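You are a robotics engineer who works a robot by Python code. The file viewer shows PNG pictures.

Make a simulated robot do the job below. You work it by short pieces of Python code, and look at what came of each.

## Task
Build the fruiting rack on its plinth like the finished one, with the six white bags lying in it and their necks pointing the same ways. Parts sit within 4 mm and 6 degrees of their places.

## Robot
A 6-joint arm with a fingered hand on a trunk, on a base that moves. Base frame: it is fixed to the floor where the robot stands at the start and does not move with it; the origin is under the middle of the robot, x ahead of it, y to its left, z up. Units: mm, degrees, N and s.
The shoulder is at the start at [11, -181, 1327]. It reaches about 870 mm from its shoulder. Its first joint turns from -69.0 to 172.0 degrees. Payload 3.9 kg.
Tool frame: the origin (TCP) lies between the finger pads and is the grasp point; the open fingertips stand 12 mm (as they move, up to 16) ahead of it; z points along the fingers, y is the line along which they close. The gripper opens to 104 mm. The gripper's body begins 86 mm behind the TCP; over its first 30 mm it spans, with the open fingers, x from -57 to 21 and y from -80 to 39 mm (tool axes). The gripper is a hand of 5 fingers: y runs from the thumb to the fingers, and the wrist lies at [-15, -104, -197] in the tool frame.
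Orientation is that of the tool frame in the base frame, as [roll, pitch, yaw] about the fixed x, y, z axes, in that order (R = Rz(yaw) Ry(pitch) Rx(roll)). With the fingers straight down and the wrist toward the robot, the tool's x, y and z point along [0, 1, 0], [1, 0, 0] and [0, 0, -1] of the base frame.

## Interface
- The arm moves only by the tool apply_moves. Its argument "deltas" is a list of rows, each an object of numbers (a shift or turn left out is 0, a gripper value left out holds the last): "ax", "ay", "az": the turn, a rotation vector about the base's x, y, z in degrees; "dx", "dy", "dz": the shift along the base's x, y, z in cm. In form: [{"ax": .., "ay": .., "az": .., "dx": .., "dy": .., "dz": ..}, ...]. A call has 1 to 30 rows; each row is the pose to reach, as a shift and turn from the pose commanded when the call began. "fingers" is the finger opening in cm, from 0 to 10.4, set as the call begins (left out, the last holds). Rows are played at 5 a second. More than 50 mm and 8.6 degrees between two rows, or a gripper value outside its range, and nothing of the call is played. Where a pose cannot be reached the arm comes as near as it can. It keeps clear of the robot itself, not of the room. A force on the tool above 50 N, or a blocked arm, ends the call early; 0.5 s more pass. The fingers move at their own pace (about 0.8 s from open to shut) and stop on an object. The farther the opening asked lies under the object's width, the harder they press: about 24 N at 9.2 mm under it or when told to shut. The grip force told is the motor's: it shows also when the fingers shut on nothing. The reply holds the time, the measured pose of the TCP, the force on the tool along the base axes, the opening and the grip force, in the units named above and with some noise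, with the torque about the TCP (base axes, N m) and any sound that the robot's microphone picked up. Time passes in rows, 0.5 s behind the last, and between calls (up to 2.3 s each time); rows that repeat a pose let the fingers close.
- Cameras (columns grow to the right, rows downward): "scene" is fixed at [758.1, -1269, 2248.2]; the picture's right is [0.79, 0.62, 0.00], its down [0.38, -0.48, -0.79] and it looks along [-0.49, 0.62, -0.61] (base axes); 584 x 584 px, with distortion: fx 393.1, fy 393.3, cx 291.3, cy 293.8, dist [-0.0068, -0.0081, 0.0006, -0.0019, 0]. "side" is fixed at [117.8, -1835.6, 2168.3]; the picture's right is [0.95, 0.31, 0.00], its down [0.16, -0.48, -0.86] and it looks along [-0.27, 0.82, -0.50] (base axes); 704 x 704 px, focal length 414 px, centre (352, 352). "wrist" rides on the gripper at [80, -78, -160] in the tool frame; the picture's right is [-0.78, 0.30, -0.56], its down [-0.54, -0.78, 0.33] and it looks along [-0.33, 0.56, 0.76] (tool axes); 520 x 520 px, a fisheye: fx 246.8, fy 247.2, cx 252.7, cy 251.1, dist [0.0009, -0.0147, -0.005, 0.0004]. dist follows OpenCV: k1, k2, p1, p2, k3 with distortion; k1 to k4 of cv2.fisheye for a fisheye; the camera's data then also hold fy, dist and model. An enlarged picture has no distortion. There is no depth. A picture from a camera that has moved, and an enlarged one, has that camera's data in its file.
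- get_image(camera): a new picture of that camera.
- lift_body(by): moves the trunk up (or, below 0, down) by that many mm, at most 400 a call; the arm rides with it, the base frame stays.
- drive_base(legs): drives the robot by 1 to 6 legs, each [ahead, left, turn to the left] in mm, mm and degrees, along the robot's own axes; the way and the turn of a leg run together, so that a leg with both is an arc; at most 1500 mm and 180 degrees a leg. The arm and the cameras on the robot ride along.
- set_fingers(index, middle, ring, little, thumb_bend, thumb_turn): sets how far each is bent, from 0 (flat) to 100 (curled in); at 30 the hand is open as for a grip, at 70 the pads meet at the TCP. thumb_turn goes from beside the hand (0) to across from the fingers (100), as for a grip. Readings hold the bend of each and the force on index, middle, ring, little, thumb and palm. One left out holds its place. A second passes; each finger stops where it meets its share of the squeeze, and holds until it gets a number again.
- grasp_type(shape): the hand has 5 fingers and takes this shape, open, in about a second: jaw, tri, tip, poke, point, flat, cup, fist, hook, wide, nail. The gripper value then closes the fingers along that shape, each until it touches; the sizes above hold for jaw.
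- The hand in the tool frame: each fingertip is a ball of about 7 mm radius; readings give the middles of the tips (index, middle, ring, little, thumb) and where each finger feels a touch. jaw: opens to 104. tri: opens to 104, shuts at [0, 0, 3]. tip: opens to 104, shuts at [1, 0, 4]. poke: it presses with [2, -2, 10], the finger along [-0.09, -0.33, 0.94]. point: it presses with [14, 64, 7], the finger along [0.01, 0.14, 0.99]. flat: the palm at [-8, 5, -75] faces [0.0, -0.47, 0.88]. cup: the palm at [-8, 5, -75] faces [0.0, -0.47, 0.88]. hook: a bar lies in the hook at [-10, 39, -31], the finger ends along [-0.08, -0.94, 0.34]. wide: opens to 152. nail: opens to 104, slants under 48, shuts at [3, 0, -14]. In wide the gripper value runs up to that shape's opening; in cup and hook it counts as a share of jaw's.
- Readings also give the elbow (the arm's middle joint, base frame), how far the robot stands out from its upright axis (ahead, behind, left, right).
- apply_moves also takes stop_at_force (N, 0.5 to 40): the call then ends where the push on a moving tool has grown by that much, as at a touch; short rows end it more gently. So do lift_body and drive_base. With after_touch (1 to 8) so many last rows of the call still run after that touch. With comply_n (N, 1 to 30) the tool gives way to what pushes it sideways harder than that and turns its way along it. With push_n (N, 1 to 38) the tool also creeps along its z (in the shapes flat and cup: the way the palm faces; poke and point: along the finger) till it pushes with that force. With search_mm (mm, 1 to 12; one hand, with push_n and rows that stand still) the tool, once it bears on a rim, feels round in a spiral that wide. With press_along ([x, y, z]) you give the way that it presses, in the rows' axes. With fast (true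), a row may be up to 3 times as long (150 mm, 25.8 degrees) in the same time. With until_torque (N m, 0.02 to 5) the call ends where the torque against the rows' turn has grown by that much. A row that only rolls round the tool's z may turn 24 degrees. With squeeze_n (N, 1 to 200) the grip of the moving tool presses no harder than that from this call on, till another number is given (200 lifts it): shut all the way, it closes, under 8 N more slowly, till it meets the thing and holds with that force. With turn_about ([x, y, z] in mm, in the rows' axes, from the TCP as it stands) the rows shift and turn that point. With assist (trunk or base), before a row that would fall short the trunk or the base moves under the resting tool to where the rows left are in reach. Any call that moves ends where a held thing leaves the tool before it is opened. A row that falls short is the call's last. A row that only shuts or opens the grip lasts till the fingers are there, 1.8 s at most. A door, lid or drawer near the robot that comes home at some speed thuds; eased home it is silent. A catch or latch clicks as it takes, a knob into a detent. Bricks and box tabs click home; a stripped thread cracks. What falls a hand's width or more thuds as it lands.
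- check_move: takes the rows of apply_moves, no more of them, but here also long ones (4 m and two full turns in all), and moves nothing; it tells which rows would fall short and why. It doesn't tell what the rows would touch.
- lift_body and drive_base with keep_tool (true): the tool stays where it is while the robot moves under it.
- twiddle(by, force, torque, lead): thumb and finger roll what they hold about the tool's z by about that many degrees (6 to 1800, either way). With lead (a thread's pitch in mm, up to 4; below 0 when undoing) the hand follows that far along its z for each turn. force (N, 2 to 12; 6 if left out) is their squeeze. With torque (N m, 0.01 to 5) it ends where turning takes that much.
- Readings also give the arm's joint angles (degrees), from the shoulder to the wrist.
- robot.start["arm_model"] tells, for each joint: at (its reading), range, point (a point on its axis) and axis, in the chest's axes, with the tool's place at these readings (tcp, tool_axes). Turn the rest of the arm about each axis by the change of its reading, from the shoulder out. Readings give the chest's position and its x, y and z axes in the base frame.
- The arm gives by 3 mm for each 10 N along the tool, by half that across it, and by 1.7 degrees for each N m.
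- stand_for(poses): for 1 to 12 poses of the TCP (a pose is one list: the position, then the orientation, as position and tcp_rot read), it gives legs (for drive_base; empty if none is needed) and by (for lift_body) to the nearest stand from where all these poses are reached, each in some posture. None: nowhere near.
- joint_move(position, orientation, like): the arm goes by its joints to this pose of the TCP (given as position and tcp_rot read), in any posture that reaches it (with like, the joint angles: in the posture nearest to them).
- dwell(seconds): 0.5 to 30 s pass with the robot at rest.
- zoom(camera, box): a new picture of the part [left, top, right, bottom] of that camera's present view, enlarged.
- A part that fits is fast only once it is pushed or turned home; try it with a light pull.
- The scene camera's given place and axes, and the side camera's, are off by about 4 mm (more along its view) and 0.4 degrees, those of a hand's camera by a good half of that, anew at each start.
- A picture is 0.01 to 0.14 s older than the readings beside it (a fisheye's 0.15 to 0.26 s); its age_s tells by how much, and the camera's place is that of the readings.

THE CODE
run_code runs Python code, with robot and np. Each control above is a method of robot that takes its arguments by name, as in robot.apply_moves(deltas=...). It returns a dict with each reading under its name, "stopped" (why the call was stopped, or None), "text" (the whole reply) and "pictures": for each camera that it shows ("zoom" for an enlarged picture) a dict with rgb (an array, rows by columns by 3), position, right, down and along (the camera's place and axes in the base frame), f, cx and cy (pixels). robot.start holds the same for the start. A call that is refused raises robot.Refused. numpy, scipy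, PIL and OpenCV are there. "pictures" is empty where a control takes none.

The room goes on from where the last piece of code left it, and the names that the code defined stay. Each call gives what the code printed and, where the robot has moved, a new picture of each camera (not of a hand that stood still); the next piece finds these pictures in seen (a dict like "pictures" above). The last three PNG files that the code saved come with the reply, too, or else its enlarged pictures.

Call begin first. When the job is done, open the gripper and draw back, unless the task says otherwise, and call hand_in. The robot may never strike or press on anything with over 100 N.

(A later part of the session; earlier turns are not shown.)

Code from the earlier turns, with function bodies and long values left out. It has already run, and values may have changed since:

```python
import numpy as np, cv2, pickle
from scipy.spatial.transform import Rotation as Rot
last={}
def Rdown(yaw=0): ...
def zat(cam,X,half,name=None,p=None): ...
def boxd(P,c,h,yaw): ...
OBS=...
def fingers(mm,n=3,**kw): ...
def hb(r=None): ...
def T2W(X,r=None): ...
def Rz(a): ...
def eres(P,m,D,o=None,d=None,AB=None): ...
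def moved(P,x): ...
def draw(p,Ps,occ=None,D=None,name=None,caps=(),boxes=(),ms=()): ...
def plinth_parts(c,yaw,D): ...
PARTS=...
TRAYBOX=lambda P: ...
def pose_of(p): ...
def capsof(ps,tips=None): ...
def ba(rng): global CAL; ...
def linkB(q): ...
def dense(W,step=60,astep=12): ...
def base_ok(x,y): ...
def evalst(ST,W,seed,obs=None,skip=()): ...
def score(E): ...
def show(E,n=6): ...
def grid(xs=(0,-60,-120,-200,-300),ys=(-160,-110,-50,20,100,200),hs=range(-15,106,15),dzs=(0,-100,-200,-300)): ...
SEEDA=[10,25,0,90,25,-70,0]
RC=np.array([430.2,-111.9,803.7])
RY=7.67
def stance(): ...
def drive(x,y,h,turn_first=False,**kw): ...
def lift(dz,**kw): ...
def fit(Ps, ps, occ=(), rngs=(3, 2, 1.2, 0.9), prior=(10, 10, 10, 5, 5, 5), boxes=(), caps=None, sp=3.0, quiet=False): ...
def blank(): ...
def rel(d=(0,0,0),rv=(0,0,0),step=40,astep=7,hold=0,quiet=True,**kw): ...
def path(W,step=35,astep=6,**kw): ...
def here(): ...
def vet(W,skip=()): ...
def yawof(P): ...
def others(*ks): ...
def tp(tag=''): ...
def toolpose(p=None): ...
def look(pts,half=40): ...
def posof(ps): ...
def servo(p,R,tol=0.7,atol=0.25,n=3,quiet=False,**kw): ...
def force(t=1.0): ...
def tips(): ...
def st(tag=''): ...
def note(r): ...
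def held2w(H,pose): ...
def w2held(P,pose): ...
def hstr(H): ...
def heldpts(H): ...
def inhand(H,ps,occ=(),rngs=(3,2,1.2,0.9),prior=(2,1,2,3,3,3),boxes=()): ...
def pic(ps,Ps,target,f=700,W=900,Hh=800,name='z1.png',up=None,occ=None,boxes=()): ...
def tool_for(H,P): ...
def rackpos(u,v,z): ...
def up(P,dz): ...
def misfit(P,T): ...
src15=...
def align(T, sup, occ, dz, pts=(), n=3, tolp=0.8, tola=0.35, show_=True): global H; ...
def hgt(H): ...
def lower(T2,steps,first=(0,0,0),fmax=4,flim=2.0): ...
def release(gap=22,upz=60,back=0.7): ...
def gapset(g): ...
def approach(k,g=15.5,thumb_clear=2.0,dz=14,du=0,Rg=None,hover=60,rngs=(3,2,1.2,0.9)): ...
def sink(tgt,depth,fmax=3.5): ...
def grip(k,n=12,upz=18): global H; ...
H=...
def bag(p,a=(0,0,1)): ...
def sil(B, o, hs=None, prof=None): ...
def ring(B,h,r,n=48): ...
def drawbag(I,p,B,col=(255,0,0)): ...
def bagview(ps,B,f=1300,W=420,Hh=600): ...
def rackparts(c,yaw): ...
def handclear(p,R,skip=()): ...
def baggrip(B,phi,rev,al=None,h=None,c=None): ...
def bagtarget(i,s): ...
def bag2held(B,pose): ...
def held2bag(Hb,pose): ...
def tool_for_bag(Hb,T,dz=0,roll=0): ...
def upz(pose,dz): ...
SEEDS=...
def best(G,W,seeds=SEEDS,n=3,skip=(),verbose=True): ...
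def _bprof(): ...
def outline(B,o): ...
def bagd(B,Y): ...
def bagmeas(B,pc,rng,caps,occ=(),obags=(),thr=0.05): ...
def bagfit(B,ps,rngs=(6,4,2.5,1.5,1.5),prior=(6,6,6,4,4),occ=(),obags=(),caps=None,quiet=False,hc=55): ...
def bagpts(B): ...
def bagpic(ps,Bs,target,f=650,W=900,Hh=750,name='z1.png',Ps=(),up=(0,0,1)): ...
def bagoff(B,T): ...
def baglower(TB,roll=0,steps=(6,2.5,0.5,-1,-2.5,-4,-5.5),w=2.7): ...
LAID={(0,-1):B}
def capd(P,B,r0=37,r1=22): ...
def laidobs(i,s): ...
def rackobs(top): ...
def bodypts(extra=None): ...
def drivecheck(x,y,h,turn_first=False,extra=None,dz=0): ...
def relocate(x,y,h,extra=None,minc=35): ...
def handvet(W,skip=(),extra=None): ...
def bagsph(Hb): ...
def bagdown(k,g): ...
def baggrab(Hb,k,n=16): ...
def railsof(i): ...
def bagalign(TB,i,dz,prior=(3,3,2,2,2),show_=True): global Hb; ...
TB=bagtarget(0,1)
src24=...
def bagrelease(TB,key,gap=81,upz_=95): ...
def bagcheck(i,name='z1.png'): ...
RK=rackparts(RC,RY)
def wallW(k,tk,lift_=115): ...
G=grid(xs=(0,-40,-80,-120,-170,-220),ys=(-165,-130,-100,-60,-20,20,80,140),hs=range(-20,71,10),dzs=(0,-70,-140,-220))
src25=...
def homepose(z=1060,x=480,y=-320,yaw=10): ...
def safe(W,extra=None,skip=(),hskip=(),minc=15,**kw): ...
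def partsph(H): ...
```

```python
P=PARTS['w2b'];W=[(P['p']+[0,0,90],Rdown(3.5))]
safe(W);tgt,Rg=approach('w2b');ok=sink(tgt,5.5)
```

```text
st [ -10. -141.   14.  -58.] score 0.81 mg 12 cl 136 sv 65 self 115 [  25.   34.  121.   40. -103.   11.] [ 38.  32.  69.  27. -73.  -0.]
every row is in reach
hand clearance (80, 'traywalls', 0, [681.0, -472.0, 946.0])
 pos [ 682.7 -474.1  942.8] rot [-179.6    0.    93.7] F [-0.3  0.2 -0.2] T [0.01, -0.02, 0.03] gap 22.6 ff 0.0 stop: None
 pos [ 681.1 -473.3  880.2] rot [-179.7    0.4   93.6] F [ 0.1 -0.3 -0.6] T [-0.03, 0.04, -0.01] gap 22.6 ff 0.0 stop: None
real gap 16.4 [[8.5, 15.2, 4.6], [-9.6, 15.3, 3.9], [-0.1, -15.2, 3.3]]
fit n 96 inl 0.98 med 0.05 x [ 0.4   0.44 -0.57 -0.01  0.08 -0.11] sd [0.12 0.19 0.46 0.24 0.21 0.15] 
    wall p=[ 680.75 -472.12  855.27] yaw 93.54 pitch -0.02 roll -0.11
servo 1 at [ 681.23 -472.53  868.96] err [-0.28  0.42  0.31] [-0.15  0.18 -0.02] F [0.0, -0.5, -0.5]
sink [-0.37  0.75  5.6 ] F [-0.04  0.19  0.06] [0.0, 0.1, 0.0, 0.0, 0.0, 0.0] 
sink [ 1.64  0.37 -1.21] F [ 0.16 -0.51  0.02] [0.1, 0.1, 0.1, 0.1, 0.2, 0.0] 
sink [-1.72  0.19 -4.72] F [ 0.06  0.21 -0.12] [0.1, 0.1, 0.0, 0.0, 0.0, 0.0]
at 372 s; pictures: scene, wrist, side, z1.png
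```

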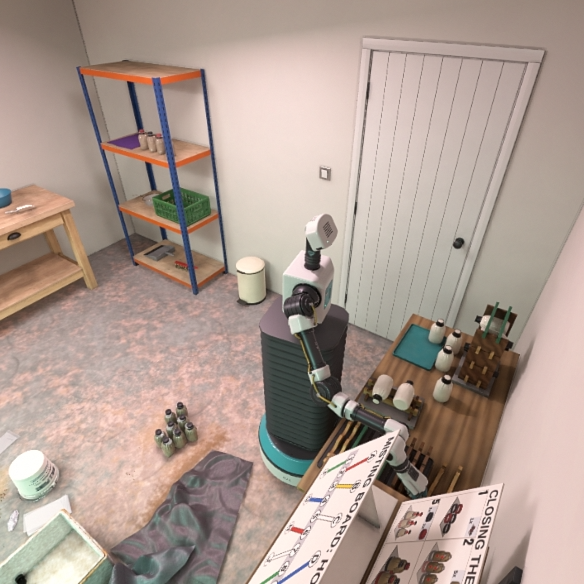

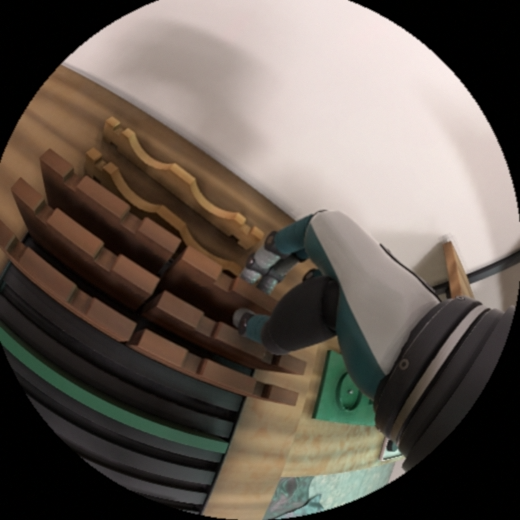

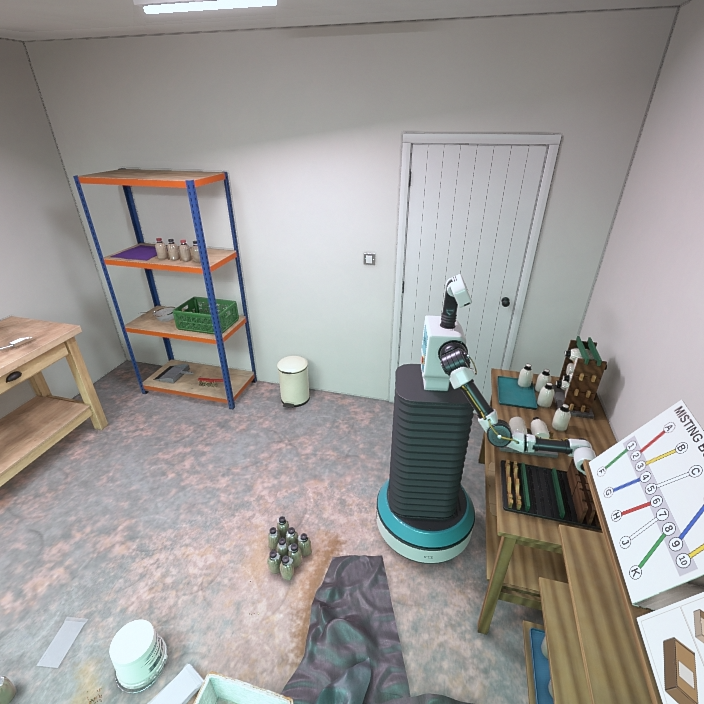

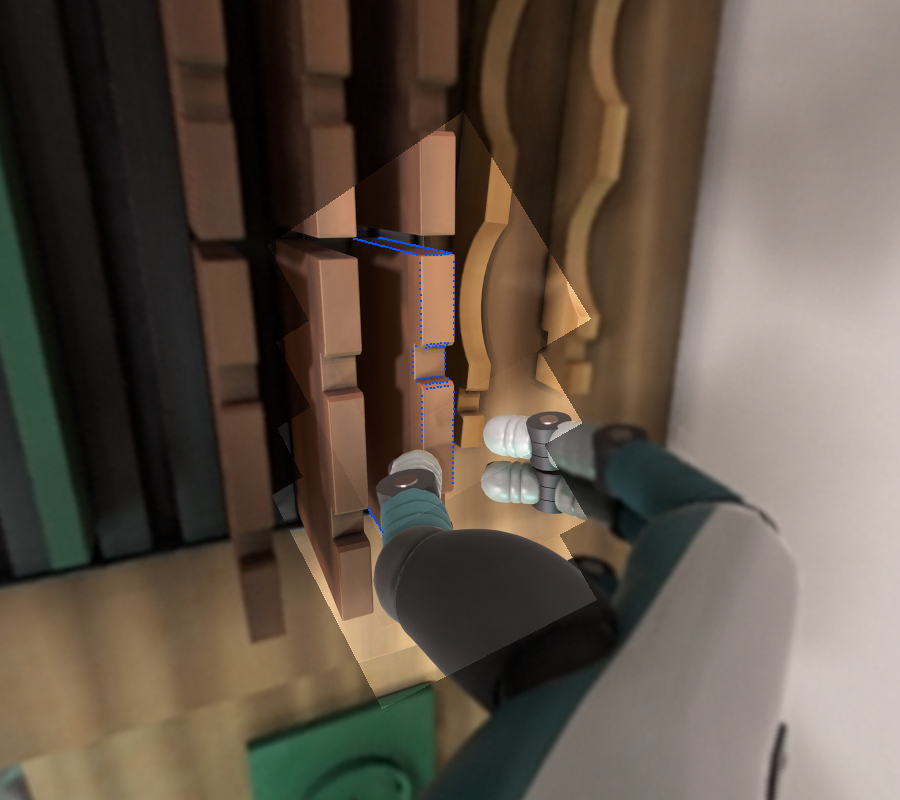

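```python
rel((0.8,0,0),hold=2);print(toolpose()[0]-tgt)
if grip('w2b',14):
    r=rel((0,0,40),step=5,hold=2,stop_at_force=4);r=rel((0,0,85),step=10,hold=2);st()
    ps=look(heldpts(H),45);H,Pw=inhand(H,ps,prior=(2,1,2,3,3,3))
    pic(ps,[Pw],T2W([10,0,30]),650)
```

```text
[ 0.95 -0.5  -4.95]
shut p [ 681.82 -472.75  849.98] F [ 0.4  -0.07  0.29] T [-0.01, 0.01, 0.0] ff [5.7, 6.8, 0.0, 0.0, 12.1, 0.1] gap 7.8 tips [[8.6, 10.7, 4.0], [-8.1, 9.2, 4.7], [-0.9, -12.1, 2.8]] 
touch ['touch: [[8.0, 5.6, 3.6], [-8.6, 5.9, 3.6], -, -, [0.3, -6.8, 3.3]]']
 p [ 681.02 -472.88  853.44] F [-0.09  0.36 -1.18] T [-0.02, -0.02, 0.01] ff [5.4, 6.9, 0.0, 0.0, 12.2, 0.1] gap 7.8 tips [[8.6, 10.7, 4.0], [-8.1, 9.2, 4.7], [-0.9, -12.1, 2.8]] 
 p [ 680.53 -472.89  867.86] F [ 0.11  0.13 -0.56] T [-0.01, -0.02, 0.02] ff [5.4, 6.7, 0.1, 0.1, 12.1, 0.1] gap 8.2 tips [[8.6, 10.7, 4.0], [-8.1, 9.2, 4.7], [-0.9, -12.1, 2.8]] 
 p [ 681.53 -472.76  992.61] F [ 0.08 -0.09 -0.66] T [-0.01, 0.02, -0.02] ff [5.7, 7.1, 0.0, 0.0, 12.7, 0.0] gap 7.1 tips [[9.1, 9.9, 4.2], [-8.6, 10.3, 4.0], [-0.9, -12.1, 2.8]] 
fit n 219 inl 0.95 med 0.05 x [-0.11  0.68 -0.7  -0.33  1.   -0.3 ] sd [0.1  0.19 0.38 0.08 0.09 0.07] 
    wall p=[ 680.78 -472.35  996.6 ] yaw 93.23 pitch 0.97 roll -0.43
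    held p=[ 0.46 -0.68 -4.25] rot(u,v,w)=[-0.2   1.06 -0.28]
at 383 s; pictures: scene, wrist, side, z1.png
```

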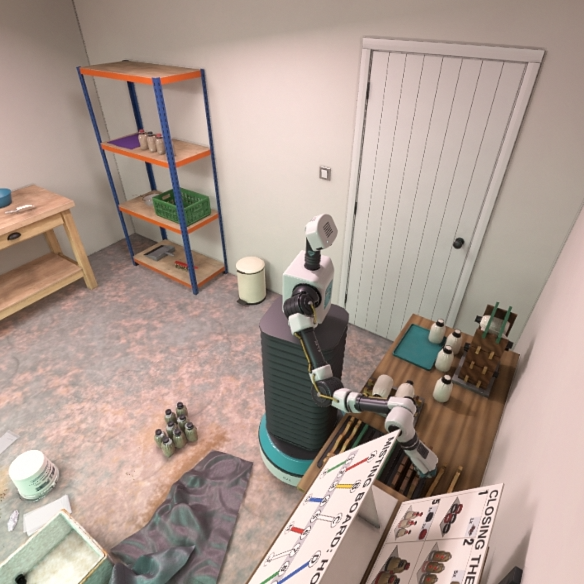

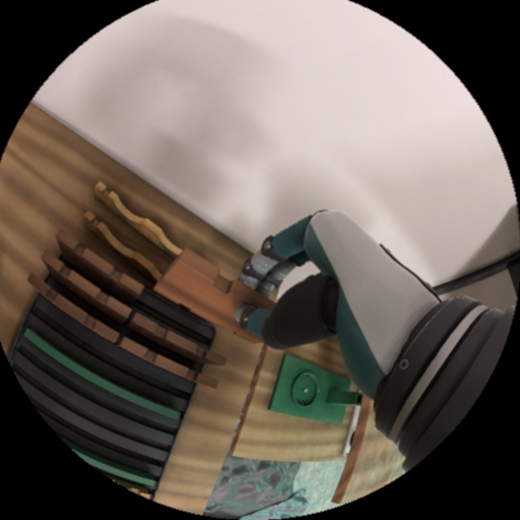

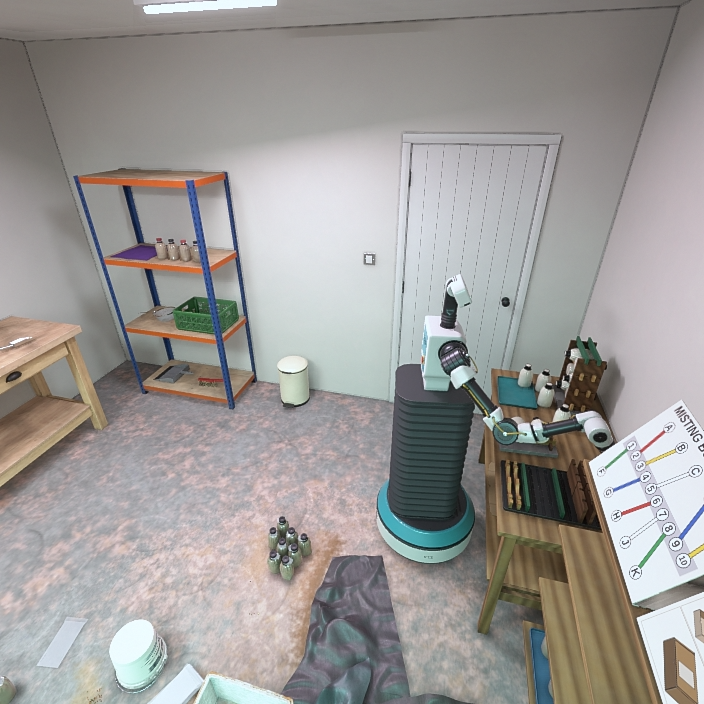

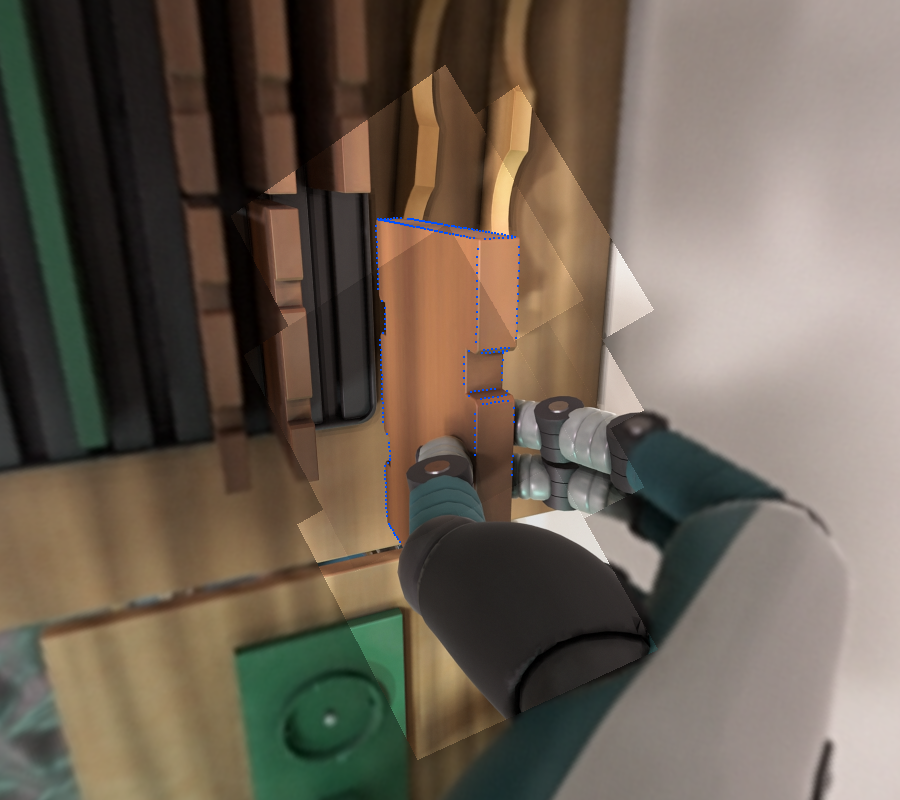

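```python
src15=src15.replace("prior=(2,1,2,3,3,3),sp=2.,quiet=True)","prior=(2,1,2,3,3,3),sp=2.,quiet=True,boxes=bagboxes())").replace("prior=(1.5,1.5,.7,.05,.05,.15),quiet=True)","prior=(1.5,1.5,.7,.05,.05,.15),quiet=SQ,boxes=bagboxes())").replace("occ=[Pw]+S2+list(occ))","occ=[Pw]+S2+list(occ),boxes=bagboxes())").replace("rngs=(2,1.2,0.9)","rngs=(3,2,1.2,0.9)")
src15+='''
SQ=True
def bagboxes(): return [(lambda Y,b=b:bagd(b,Y)) for b in LAID.values()]
def builtexcept(sup): return [P for k,P in PARTS.items() if k[0] in 'RWTsp' and not any(P is q for q in sup)]
'''
open('h15.py','w').write(src15);exec(src15)
rel((0,0,30),step=10)
T=RK['W0b'];pl=tool_for(H,T)
show(evalst([[-170,30,25,-58],[-170,60,20,-58],[-150,40,22,-58]],[upz(pl,120),pl],SEEDA))
relocate(-170,40,23,extra=partsph(H))
safe([upz(pl,125)],extra=partsph(H),step=25)
path([upz(pl,35)],step=15)
SUP=railsof(0);PTS=[rackpos(u,v,10) for u,v in ((105,28),(105,-28),(-100,28),(0,0),(-100,-28))];SQ=False
d,rv,T2=align(T,SUP,builtexcept(SUP),20,PTS,n=4)
```

```text
st [-170.   60.   20.  -58.] score 1.79 mg 27 cl 123 sv 115 self 77 [ 42.  21.  83.  15. -88.   8.] [ 33.  19.  74.  13. -71.   7.]
st [-170.   30.   25.  -58.] score 1.71 mg 26 cl 123 sv 113 self 81 [ 38.  25.  88.  16. -89.  14.] [ 29.  22.  79.  14. -72.  13.]
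st [-150.   40.   22.  -58.] score 1.58 mg 24 cl 123 sv 117 self 68 [ 37.  22.  91.  15. -91.  12.] [ 28.  20.  82.  13. -74.  11.]
drive clearance (71, 'traywalls') True tool ends at [ 562.45 -182.78 1023.7 ]
drive [-167.6, 39.5, 23.2] pos [ 562.2 -187.7 1021.1] rot [179.9   0.  102.1] F [ 0.4  0.7 -0.8] T [0.02, -0.01, -0.02] gap 7.1 ff 14.8 stop: None
st [-168.   40.   23.  -58.] score 1.67 mg 25 cl 193 sv 91 self 103 [ 42.  35.  76.  29. -83.   2.] [ 39.  24.  87.  16. -90.  12.]
every row is in reach
hand clearance (60, 'laid0+1', 'held', [530.0, -99.0, 1020.0])
 pos [ 531.6  -97.7 1021.4] rot [-179.8   -1.1   97.9] F [ 0.8 -0.2 -0.7] T [-0.01, 0.03, 0.02] gap 7.1 ff 14.0 stop: None
 pos [529.3 -98.9 931.2] rot [-179.7   -1.2   97.9] F [ 0.2  1.2 -0.7] T [-0.01, 0.0, -0.01] gap 7.4 ff 13.7 stop: None
fit n 150 inl 0.79 med 0.13 x [ 0.53  1.26  0.25  0.    0.01 -0.16] sd [0.08 0.08 0.2  0.05 0.05 0.05] 
    rail p=[426.18 -85.46 821.95] yaw -172.49 pitch 0.01 roll 0.00
0 held p=[ 0.12 -0.69 -4.87] rot(u,v,w)=[-0.22  0.33 -3.01] | support moved [-0.36 -1.32  0.25] | off (along,across,up) [ 1.98  0.23 36.65] rot [ 0.08 -0.86 -2.68]
fit n 113 inl 0.83 med 0.11 x [ 0.22  0.51 -0.15 -0.    0.    0.02] sd [0.09 0.09 0.24 0.05 0.05 0.08] 
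    rail p=[426.31 -84.69 821.55] yaw -172.31 pitch 0.00 roll -0.00
1 held p=[-0.09 -0.65 -4.78] rot(u,v,w)=[-0.22  0.17 -2.31] | support moved [-0.15 -0.53 -0.15] | off (along,across,up) [-0.9  -0.16 20.45] rot [-0.2  -0.09  0.63]
fit n 110 inl 0.85 med 0.11 x [ 0.64  0.05 -1.09 -0.01  0.01 -0.03] sd [0.09 0.09 0.22 0.05 0.05 0.08] 
    rail p=[425.85 -84.28 820.62] yaw -172.36 pitch 0.01 roll -0.01
2 held p=[-0.14 -0.51 -4.55] rot(u,v,w)=[-0.15  0.19 -2.27] | support moved [-0.62 -0.13 -1.09] | off (along,across,up) [-0.09 -0.22 19.39] rot [-0.1  -0.16  0.11]
at 395 s; pictures: scene, wrist, side, z1.png
```

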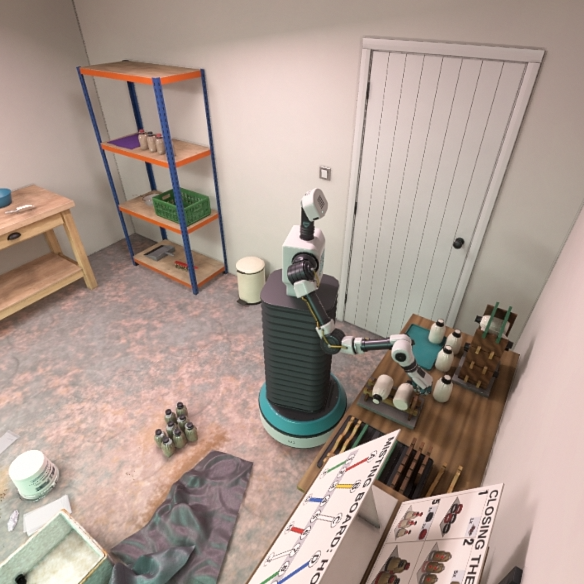

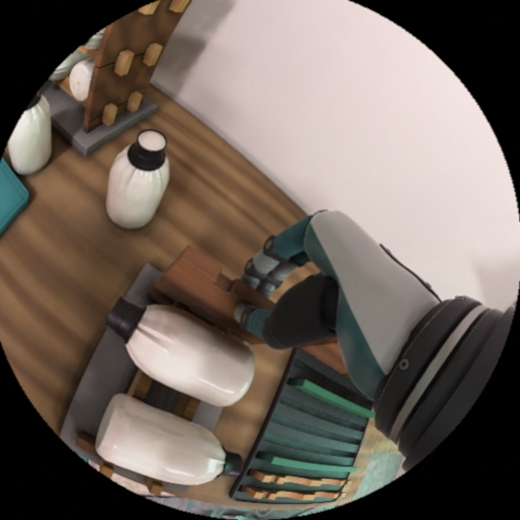

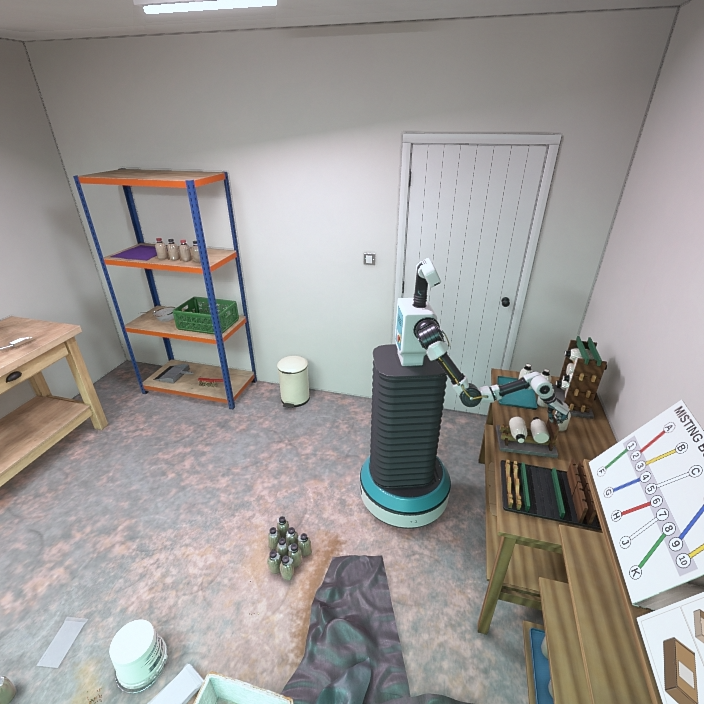

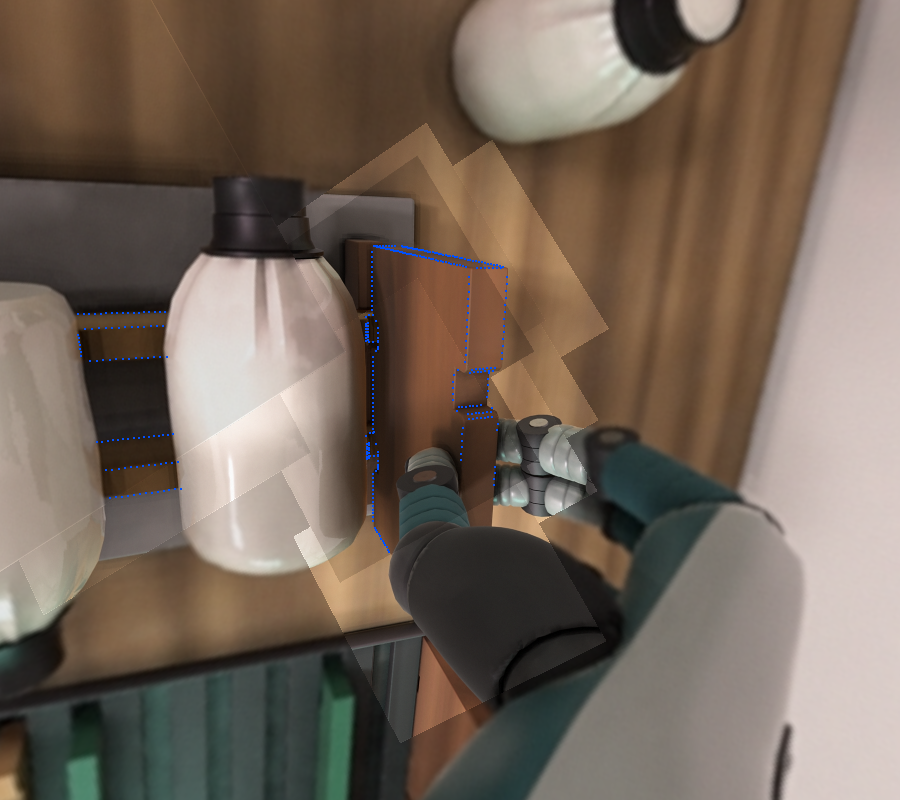

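```python
SQ=True
lower(T2,[5,4,4,3,2,1.5,1.5,1],first=-T2['R']@[d[0],d[1],0]*0.7,flim=1.5)
d,rv,T2=align(T,SUP,builtexcept(SUP),0,PTS,n=1)
zat('side',rackpos(100,0,40),25,'z2.png');
```

```text
off [-0.1   0.95 15.04] F [ 0.35 -0.21 -0.88] T [-0.03, 0.0, 0.0] [5.6, 7.0, 12.6] 
off [-1.25  0.12 10.99] F [-0.09  0.02 -0.56] T [0.0, -0.01, -0.01] [6.0, 6.6, 12.6] 
off [-0.42 -0.8   7.96] F [ 0.22 -0.11  0.92] T [0.01, 0.0, 0.04] [5.9, 7.0, 12.8] 
off [-1.31 -0.05  7.48] F [ 0.54 -0.83  4.95] T [-0.01, -0.01, 0.01] [6.1, 7.6, 13.4] 
0 held p=[-0.77 -0.24 -4.6 ] rot(u,v,w)=[ 0.37 -0.86 -1.18] | support moved [ 0.56 -0.73 -0.38] | off (along,across,up) [0.69 1.05 6.85] rot [ 0.17 -1.17  1.22]
at 403 s; pictures: scene, wrist, side, z1.png, z2.png
```

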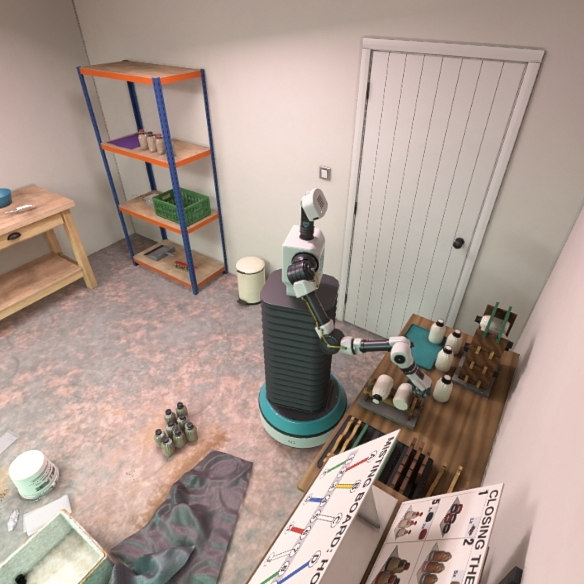

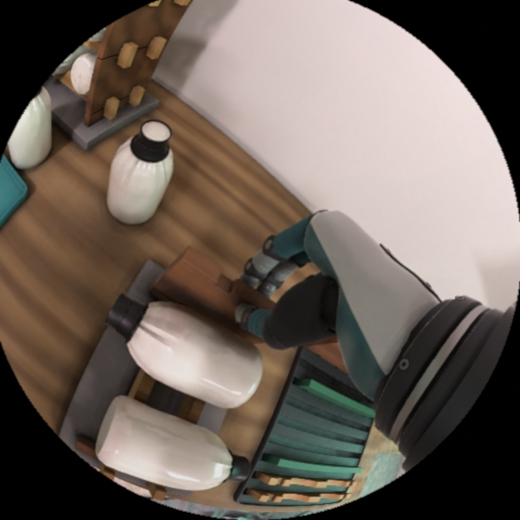

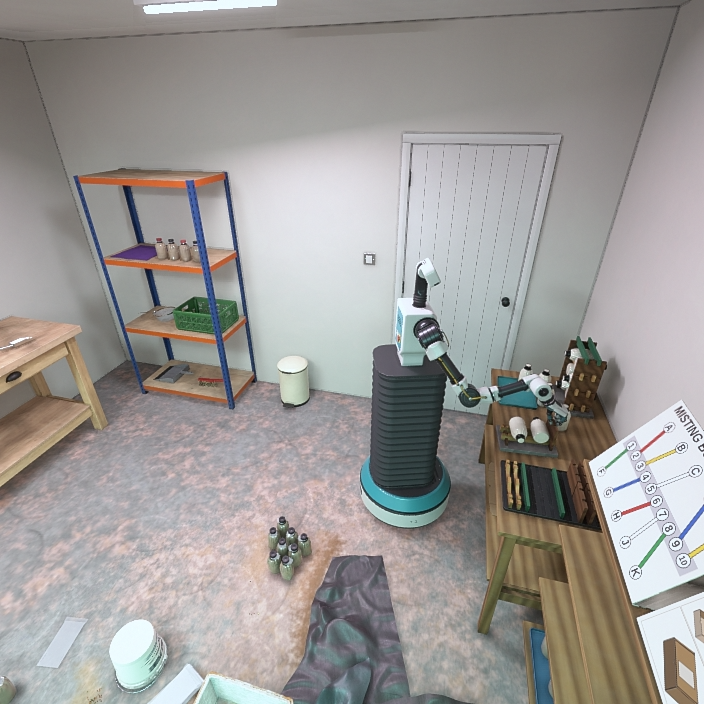

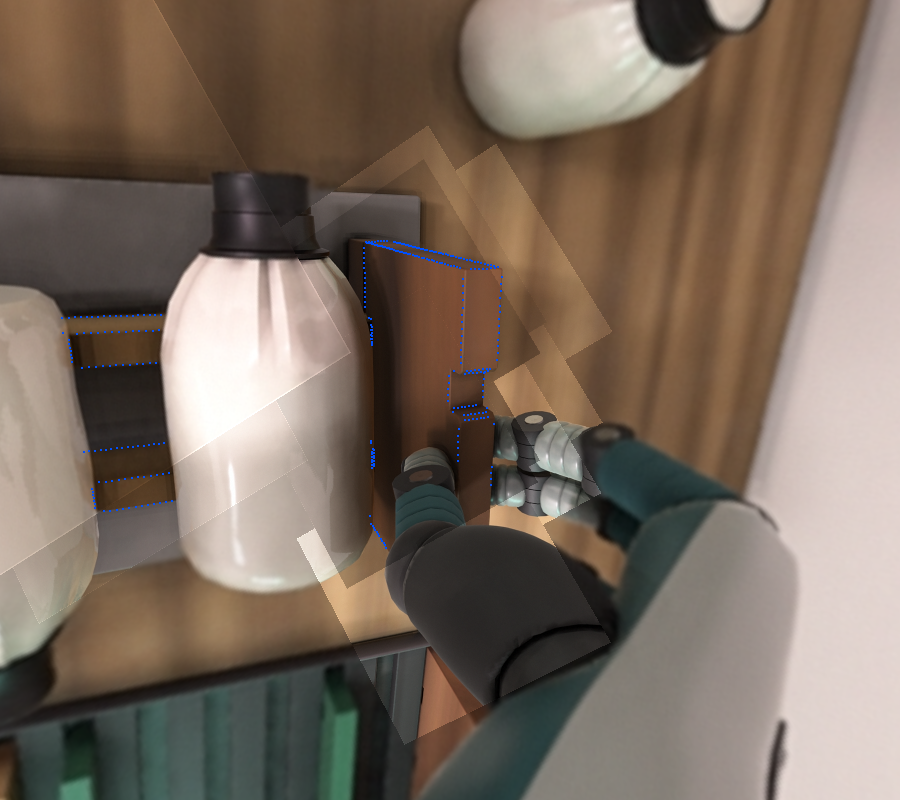

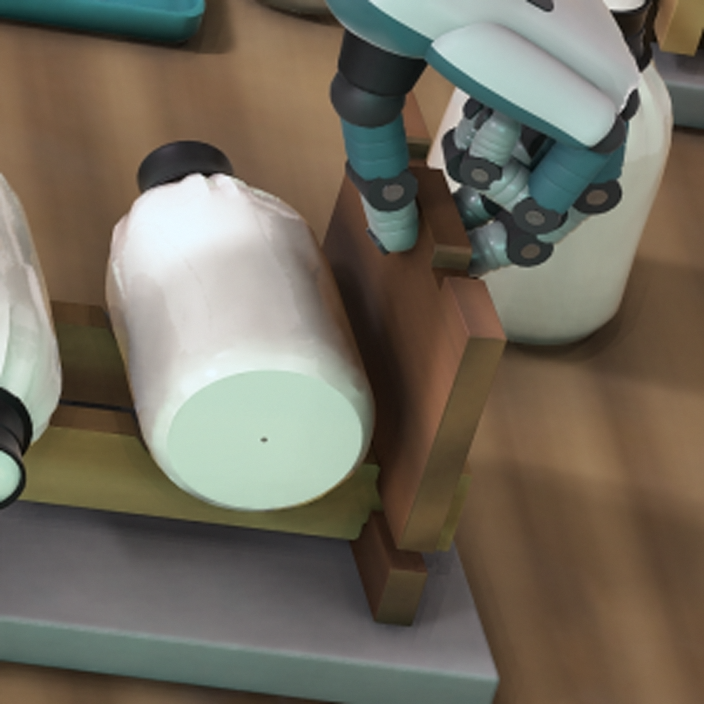

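```python
src26='''
def nudge(T2,d,rv,upz_=1.5,g=0.9):
    # undo the measured offset of the part's foot, turning about the foot
    pose=toolpose();Pw=held2w(H,pose);foot=Pw['p']-Pw['R'][:,2]*hgt(H);w=-T2['R']@np.array(rv)*g
    sh=-T2['R']@[d[0],d[1],0]*g+Rot.from_rotvec(np.radians(w)).apply(pose[0]-foot)-(pose[0]-foot)
    if upz_: rel((0,0,upz_),hold=2)
    rel(sh,w,step=1,astep=0.6,hold=3,stop_at_force=5);st('nudged')
'''
open('h26.py','w').write(src26); exec(src26)
nudge(T2,d,rv)
d,rv,T2=align(T,SUP,builtexcept(SUP),0,PTS,n=1,show_=False)
lower(T2,[2,2,2,2,1.5,1.5],flim=1.5)
d,rv,T2=align(T,SUP,builtexcept(SUP),0,PTS,n=1)
```

```text
nudged p [530.16 -98.61 900.7 ] F [-0.1   0.63 -0.78] T [-0.01, 0.03, -0.01] ff [5.9, 6.9, 0.0, 0.0, 12.7, 0.1] gap 7.8 tips [[9.5, 10.4, 1.9], [-8.8, 10.2, 3.6], [-0.2, -11.5, 2.8]] 
0 held p=[-0.48 -0.51 -4.41] rot(u,v,w)=[-0.25 -0.33 -1.88] | support moved [ 0.3  -1.04  0.05] | off (along,across,up) [-0.24 -0.47  5.42] rot [-0.19  0.47 -0.61]
off [0.88 0.66 1.46] F [ 0.08  0.23 -1.03] T [0.0, 0.0, -0.02] [6.0, 7.0, 12.8] 
off [1.01 0.47 0.08] F [ 0.14  0.09 -0.99] T [-0.01, 0.02, -0.02] [6.0, 6.8, 12.7] 
off [ 0.01  0.45 -1.48] F [ 0.03 -0.06 -0.17] T [0.04, -0.01, 0.02] [6.1, 7.0, 12.9] 
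off [ 0.82 -0.11 -1.78] F [-0.43 -0.55  2.89] T [-0.01, 0.0, -0.04] [6.2, 6.8, 13.3] 
0 held p=[-0.65 -0.58 -5.25] rot(u,v,w)=[ 0.39 -0.76 -1.68] | support moved [-0.91 -0.16 -0.63] | off (along,across,up) [-0.05 -0.55 -0.26] rot [ 0.39 -0.01 -0.38]
at 411 s; pictures: scene, wrist, side, z1.png
```

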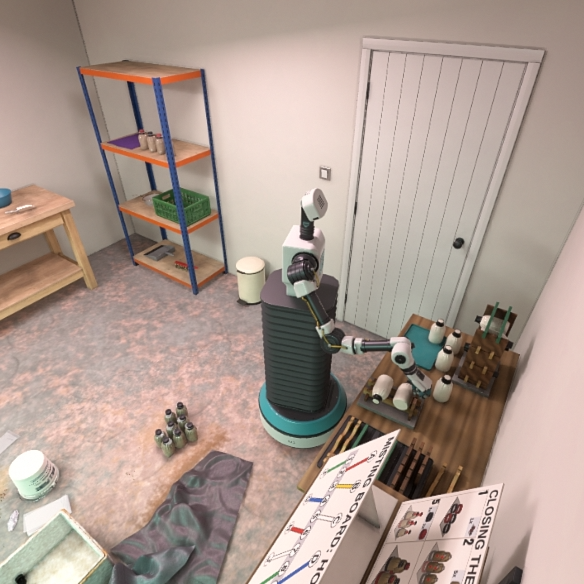

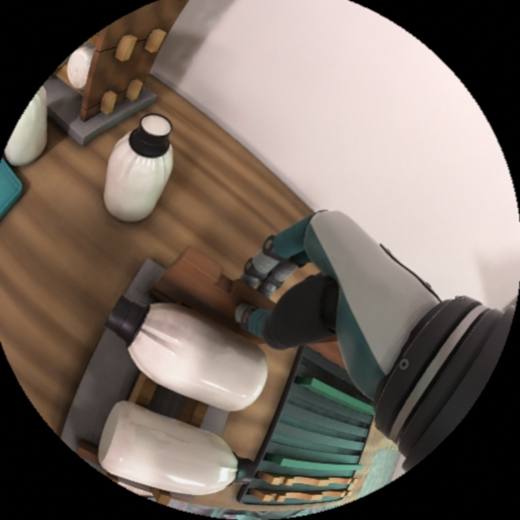

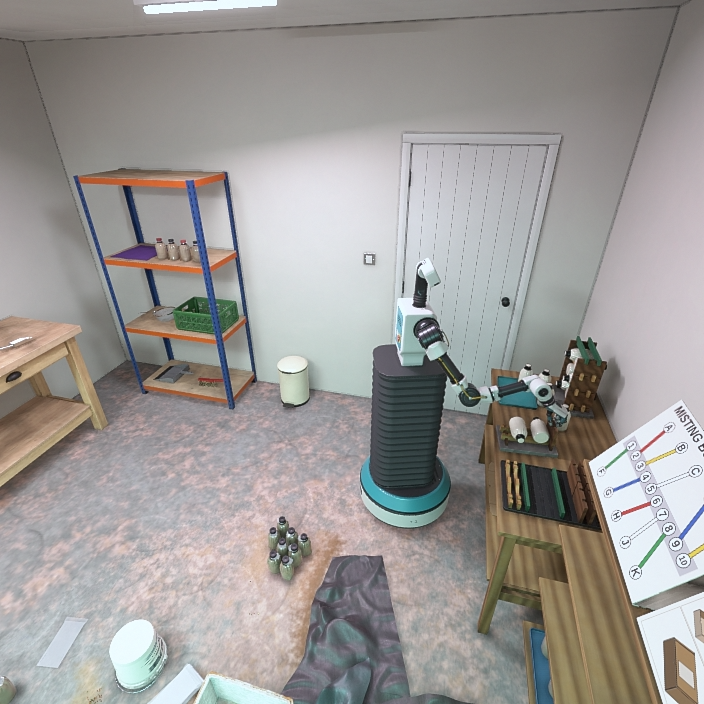

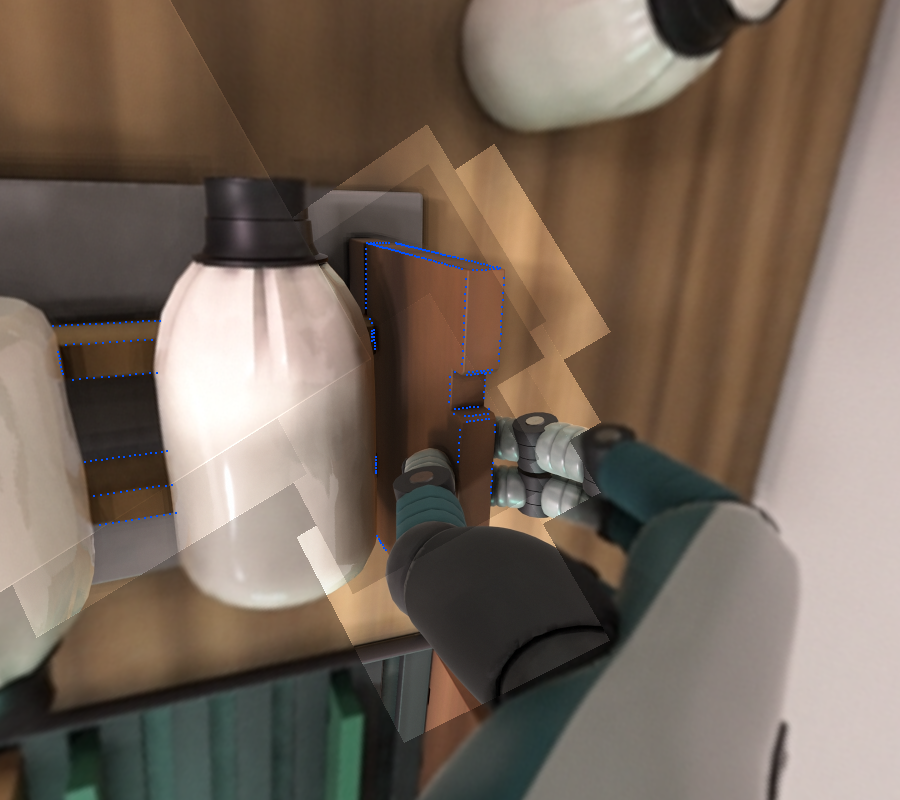

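```python
src27='''
def seat(T,SUP,PTS,d,rv,T2,tries=4):
    occ=builtexcept(SUP)
    for a in range(tries):
        rem=d[2];steps=[]
        while rem>3.5: s=min(4,rem-2.5);steps.append(s);rem-=s
        lower(T2,steps+[2,1.5,1.5,1.2,1.2],first=-T2['R']@[d[0],d[1],0]*(0.7 if a==0 else 0),flim=1.3)
        d,rv,T2=align(T,SUP,occ,0,PTS,n=1)
        L=100 if H['kind']!='wall' else 28
        if d[2]+abs(np.radians(rv[1]))*L<1.5: print('SEATED');return True,d,rv,T2
        if a==tries-1: break
        nudge(T2,d,rv);d,rv,T2=align(T,SUP,occ,0,PTS,n=1,show_=False)
    print('NOT SEATED');return False,d,rv,T2
def built(k):
    P=RK[k];PARTS[k]=P;h=hgt(P);L=65 if P['kind']=='wall' else 122.5
    OBS[k]=lambda X,P=P,h=h,L=L:boxd(X,P['p']-[0,0,h/2],(L,6,h/2),yawof(P))
def trayobs():
    for k in [k for k in OBS if k.startswith('tw_') or k=='traywalls']: del OBS[k]
    for k,P in PARTS.items():
        if k[0]=='w' or k in('r5','r6'): OBS['tw_'+k]=lambda X,P=P,h=hgt(P),L=(65 if k[0]=='w' else 122.5):boxd(X,P['p']-[0,0,h/2],(L,6,h/2),yawof(P))
'''
open('h27.py','w').write(src27); exec(src27)
release(22,110);built('W0b');trayobs()
safe([homepose(1040)])
relocate(-8,-125,20)
P=PARTS['w2a'];safe([(P['p']+[0,0,90],Rdown(3.5))]);tgt,Rg=approach('w2a');ok=sink(tgt,5.5)
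```

```text
open p [529.95 -97.44 892.51] F [-0.07 -0.17  0.64] T [0.0, -0.02, 0.01] ff [0.0, 0.0, 0.0, 0.0, 0.0, 0.0] gap 22.5 tips [[7.7, 18.3, 4.6], [-9.0, 19.0, 4.0], [-0.1, -19.4, 2.7]] 
st [-168.   39.   23.  -57.] score 1.08 mg 16 cl 185 sv 68 self 96 [ 38.  23.  86.  14. -88.  10.] [ 22.  34. 120.  40. -99.  10.]
every row is in reach
hand clearance (104, 'W0b', 7, [511.0, -93.0, 1009.0])
 pos [ 398.9  -66.9 1039.6] rot [-179.6    0.1  123.2] F [0.5 0.3 0.1] T [-0.01, 0.04, 0.0] gap 22.5 ff 0.1 stop: None
drive clearance (129, 'W0b') True tool ends at [ 551.58 -262.75 1039.6 ]
drive [-6.6, -126.4, 19.7] pos [ 549.  -262.9 1039.8] rot [-179.8    0.1  120. ] F [ 0.2 -0.2  0.1] T [-0.01, 0.03, -0.02] gap 22.5 ff 0.1 stop: None
st [  -7. -126.   20.  -57.] score 1.02 mg 15 cl 183 sv 67 self 96 [  22.   34.  121.   39. -100.   10.] [ 30.  26.  85.  17. -79.  13.]
every row is in reach
hand clearance (80, 'tw_w0a', 0, [673.0, -337.0, 946.0])
 pos [ 674.5 -336.1  945.6] rot [-179.9    0.    93.5] F [ 0.1  0.3 -0.8] T [0.02, 0.0, 0.01] gap 22.5 ff 0.0 stop: None
 pos [ 671.6 -335.5  880. ] rot [-180.     0.1   93.5] F [0.6 0.  0. ] T [-0.03, 0.0, 0.02] gap 22.5 ff 0.1 stop: None
real gap 16.7 [[8.8, 15.6, 3.5], [-9.4, 14.9, 3.8], [-0.2, -15.8, 2.1]]
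fit n 103 inl 0.92 med 0.06 x [ 0.5  -0.32 -0.32 -0.01  0.02 -0.03] sd [0.13 0.21 0.47 0.23 0.12 0.15] 
    wall p=[ 672.99 -336.28  855.54] yaw 93.40 pitch 0.10 roll -0.36
servo 3 at [ 672.72 -336.93  869.13] err [1.07 0.7  0.4 ] [ 0.01 -0.11 -0.09] F [-1.2, 0.2, 0.1]
sink [-0.22 -1.58  4.04] F [-0.07 -0.05 -0.64] [0.1, 0.1, 0.1, 0.1, 0.0, 0.1] 
sink [ 0.08 -0.9  -0.15] F [-0.07  0.26  0.07] [0.0, 0.0, 0.0, 0.1, 0.1, 0.0] 
sink [-1.02 -0.82 -6.07] F [-0.27  0.13  0.06] [0.0, 0.0, 0.0, 0.0, 0.1, 0.1]
at 436 s; pictures: scene, wrist, side, z1.png
```

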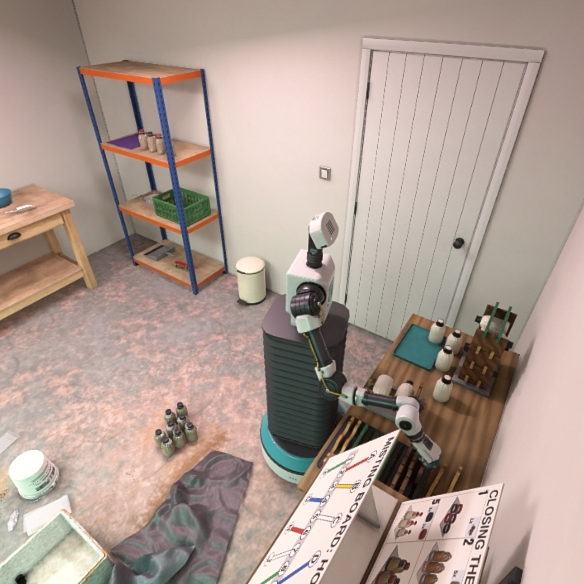

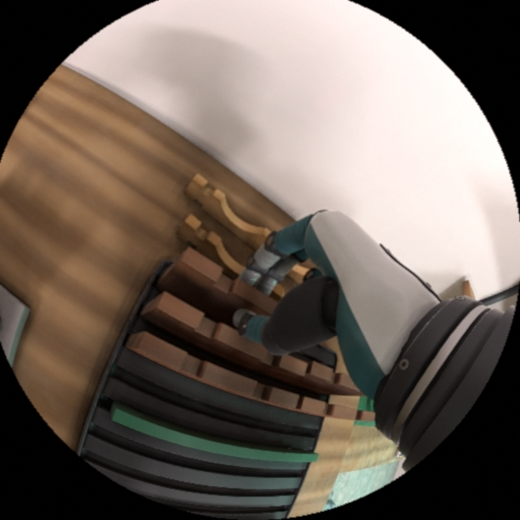

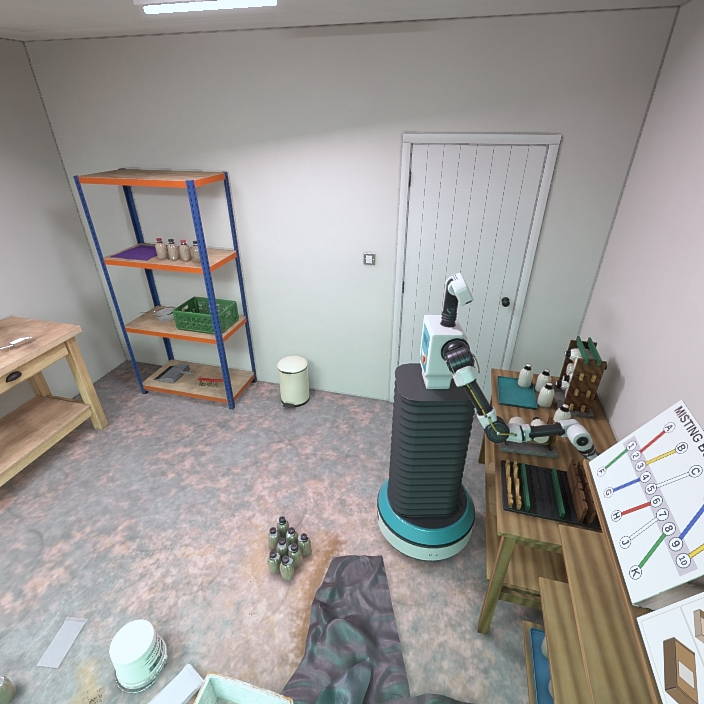

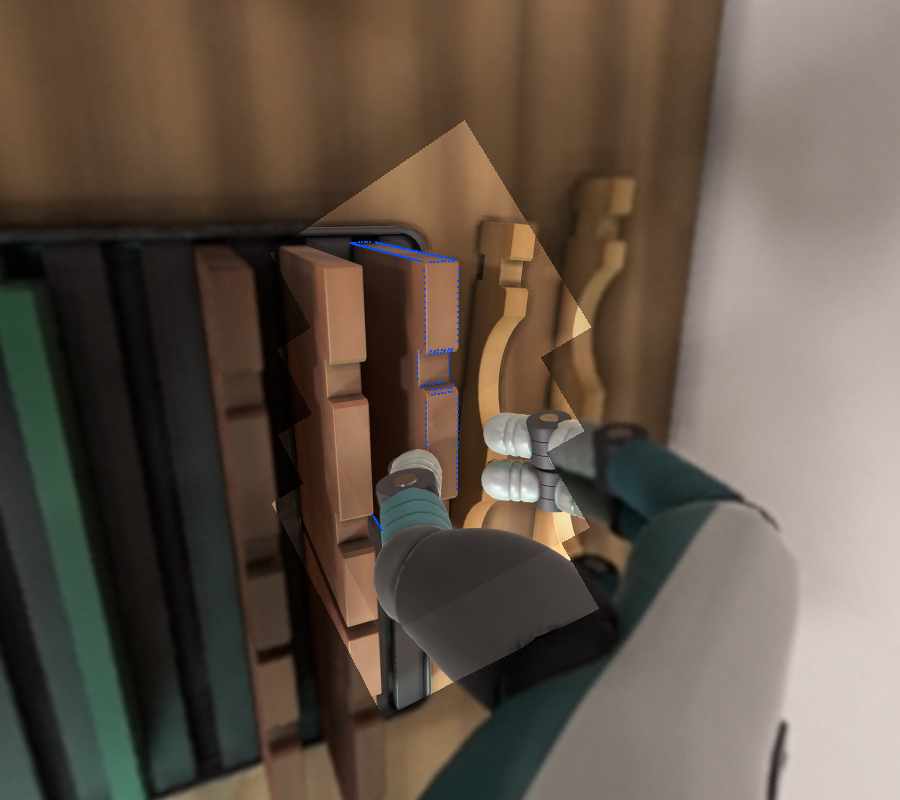

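```python
src28='''
def takewall(k,ztop):
    global H
    if not grip(k,14): raise RuntimeError('grip')
    trayobs();r=rel((0,0,40),step=5,hold=2,stop_at_force=4)
    if r['stopped']: raise RuntimeError('snag')
    rel((0,0,ztop-toolpose()[0][2]),step=12,hold=2);st()
    ps=look(heldpts(H),45);H,Pw=inhand(H,ps,prior=(2,1,2,3,3,3));pic(ps,[Pw],T2W([10,0,30]),650,name='z2.png')
def wallto(tk,i,hov=125):
    global T,SUP,PTS,d,rv,T2
    T=RK[tk];pl=tool_for(H,T);s=1 if tk[-1]=='b' else -1
    safe([upz(pl,hov)],extra=partsph(H),step=25);servo(*upz(pl,hov-15),n=1)
    ps=look(heldpts(H),45);globals()['H'],Pw=inhand(H,ps,prior=(2,1,2,3,3,3));pl=tool_for(H,T);servo(*upz(pl,hov-25),n=1)
    r=rel(pl[0]+[0,0,35]-toolpose()[0],step=5,hold=2,stop_at_force=4)
    if r['stopped']: raise RuntimeError('touch')
    SUP=railsof(i);PTS=[rackpos(u*s,v,10+96*i) for u,v in ((108,28),(108,-28),(-100,28),(0,0),(-100,-28))]
    d,rv,T2=align(T,SUP,builtexcept(SUP),20,PTS,n=4)
'''
open('h28.py','w').write(src28); exec(src28)
takewall('w2a',1030)
pl=tool_for(H,RK['W0a'])
G=grid(xs=(-180,-220,-260,-300,-340),ys=(0,40,80,120,160),hs=range(5,41,5),dzs=(-58,))
best(G,[upz(pl,130),pl],seeds=SEEDS[:1],n=5);
```

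```text
shut p [ 672.84 -337.23  849.4 ] F [ 0.1  -0.04  0.  ] T [-0.03, -0.02, -0.04] ff [5.9, 7.3, 0.2, 0.0, 13.2, 0.0] gap 7.2 tips [[8.0, 10.1, 4.1], [-7.4, 9.4, 3.1], [0.7, -12.0, 3.1]] 
touch ['touch: [[8.1, 5.3, 4.5], [-8.2, 4.7, 4.6], -, -, [0.5, -6.9, 2.6]]']
 p [ 673.19 -336.27  852.07] F [ 0.02  0.03 -0.79] T [0.01, -0.02, 0.0] ff [5.9, 7.2, 0.0, 0.1, 13.1, 0.1] gap 7.3 tips [[8.0, 10.1, 4.1], [-7.4, 9.4, 3.1], [0.7, -12.0, 3.1]] 
 p [ 674.33 -336.34  867.3 ] F [-0.05  0.   -0.85] T [-0.01, 0.0, -0.04] ff [6.0, 7.0, 0.0, 0.0, 13.0, 0.1] gap 7.3 tips [[8.6, 10.6, 3.0], [-7.4, 9.4, 3.1], [0.7, -12.0, 3.1]] 
 p [ 674.   -336.65 1028.94] F [-0.05 -0.15 -0.33] T [-0.01, -0.02, 0.01] ff [6.6, 7.4, 0.0, 0.1, 14.1, 0.0] gap 7.5 tips [[8.9, 9.1, 3.7], [-8.6, 9.1, 3.9], [0.7, -12.0, 3.1]] 
fit n 225 inl 0.89 med 0.11 x [-1.66  0.04 -1.32  0.47 -0.23 -0.08] sd [0.11 0.2  0.38 0.09 0.09 0.08] 
    wall p=[ 673.92 -337.68 1033.59] yaw 93.29 pitch -0.16 roll 0.11
    held p=[-0.9  -0.28 -4.75] rot(u,v,w)=[ 0.03 -0.11 -0.17]
st [-340.  160.    5.  -58.] score 1.92 mg 29 cl 156 sv 96 self 83 [ 50.  16.  73.  17. -86.  -7.] [ 41.  14.  63.  17. -68. -10.]
st [-340.  160.   15.  -58.] score 1.86 mg 28 cl 156 sv 101 self 102 [ 39.  33.  85.  28. -87.   3.] [ 30.  28.  75.  26. -69.  -0.]
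st [-340.  120.    5.  -58.] score 1.85 mg 28 cl 156 sv 104 self 67 [ 49.  11.  75.  12. -87.  -5.] [ 41.  10.  65.  12. -69.  -7.]
st [-340.  160.   10.  -58.] score 1.84 mg 28 cl 156 sv 103 self 89 [ 45.  23.  79.  22. -87.  -2.] [ 36.  21.  69.  21. -69.  -5.]
st [-340.   80.    5.  -58.] score 1.81 mg 27 cl 156 sv 109 self 53 [ 49.   5.  76.   7. -88.  -4.] [ 40.   5.  66.   7. -69.  -5.]
at 446 s; pictures: scene, wrist, side, z2.png
```

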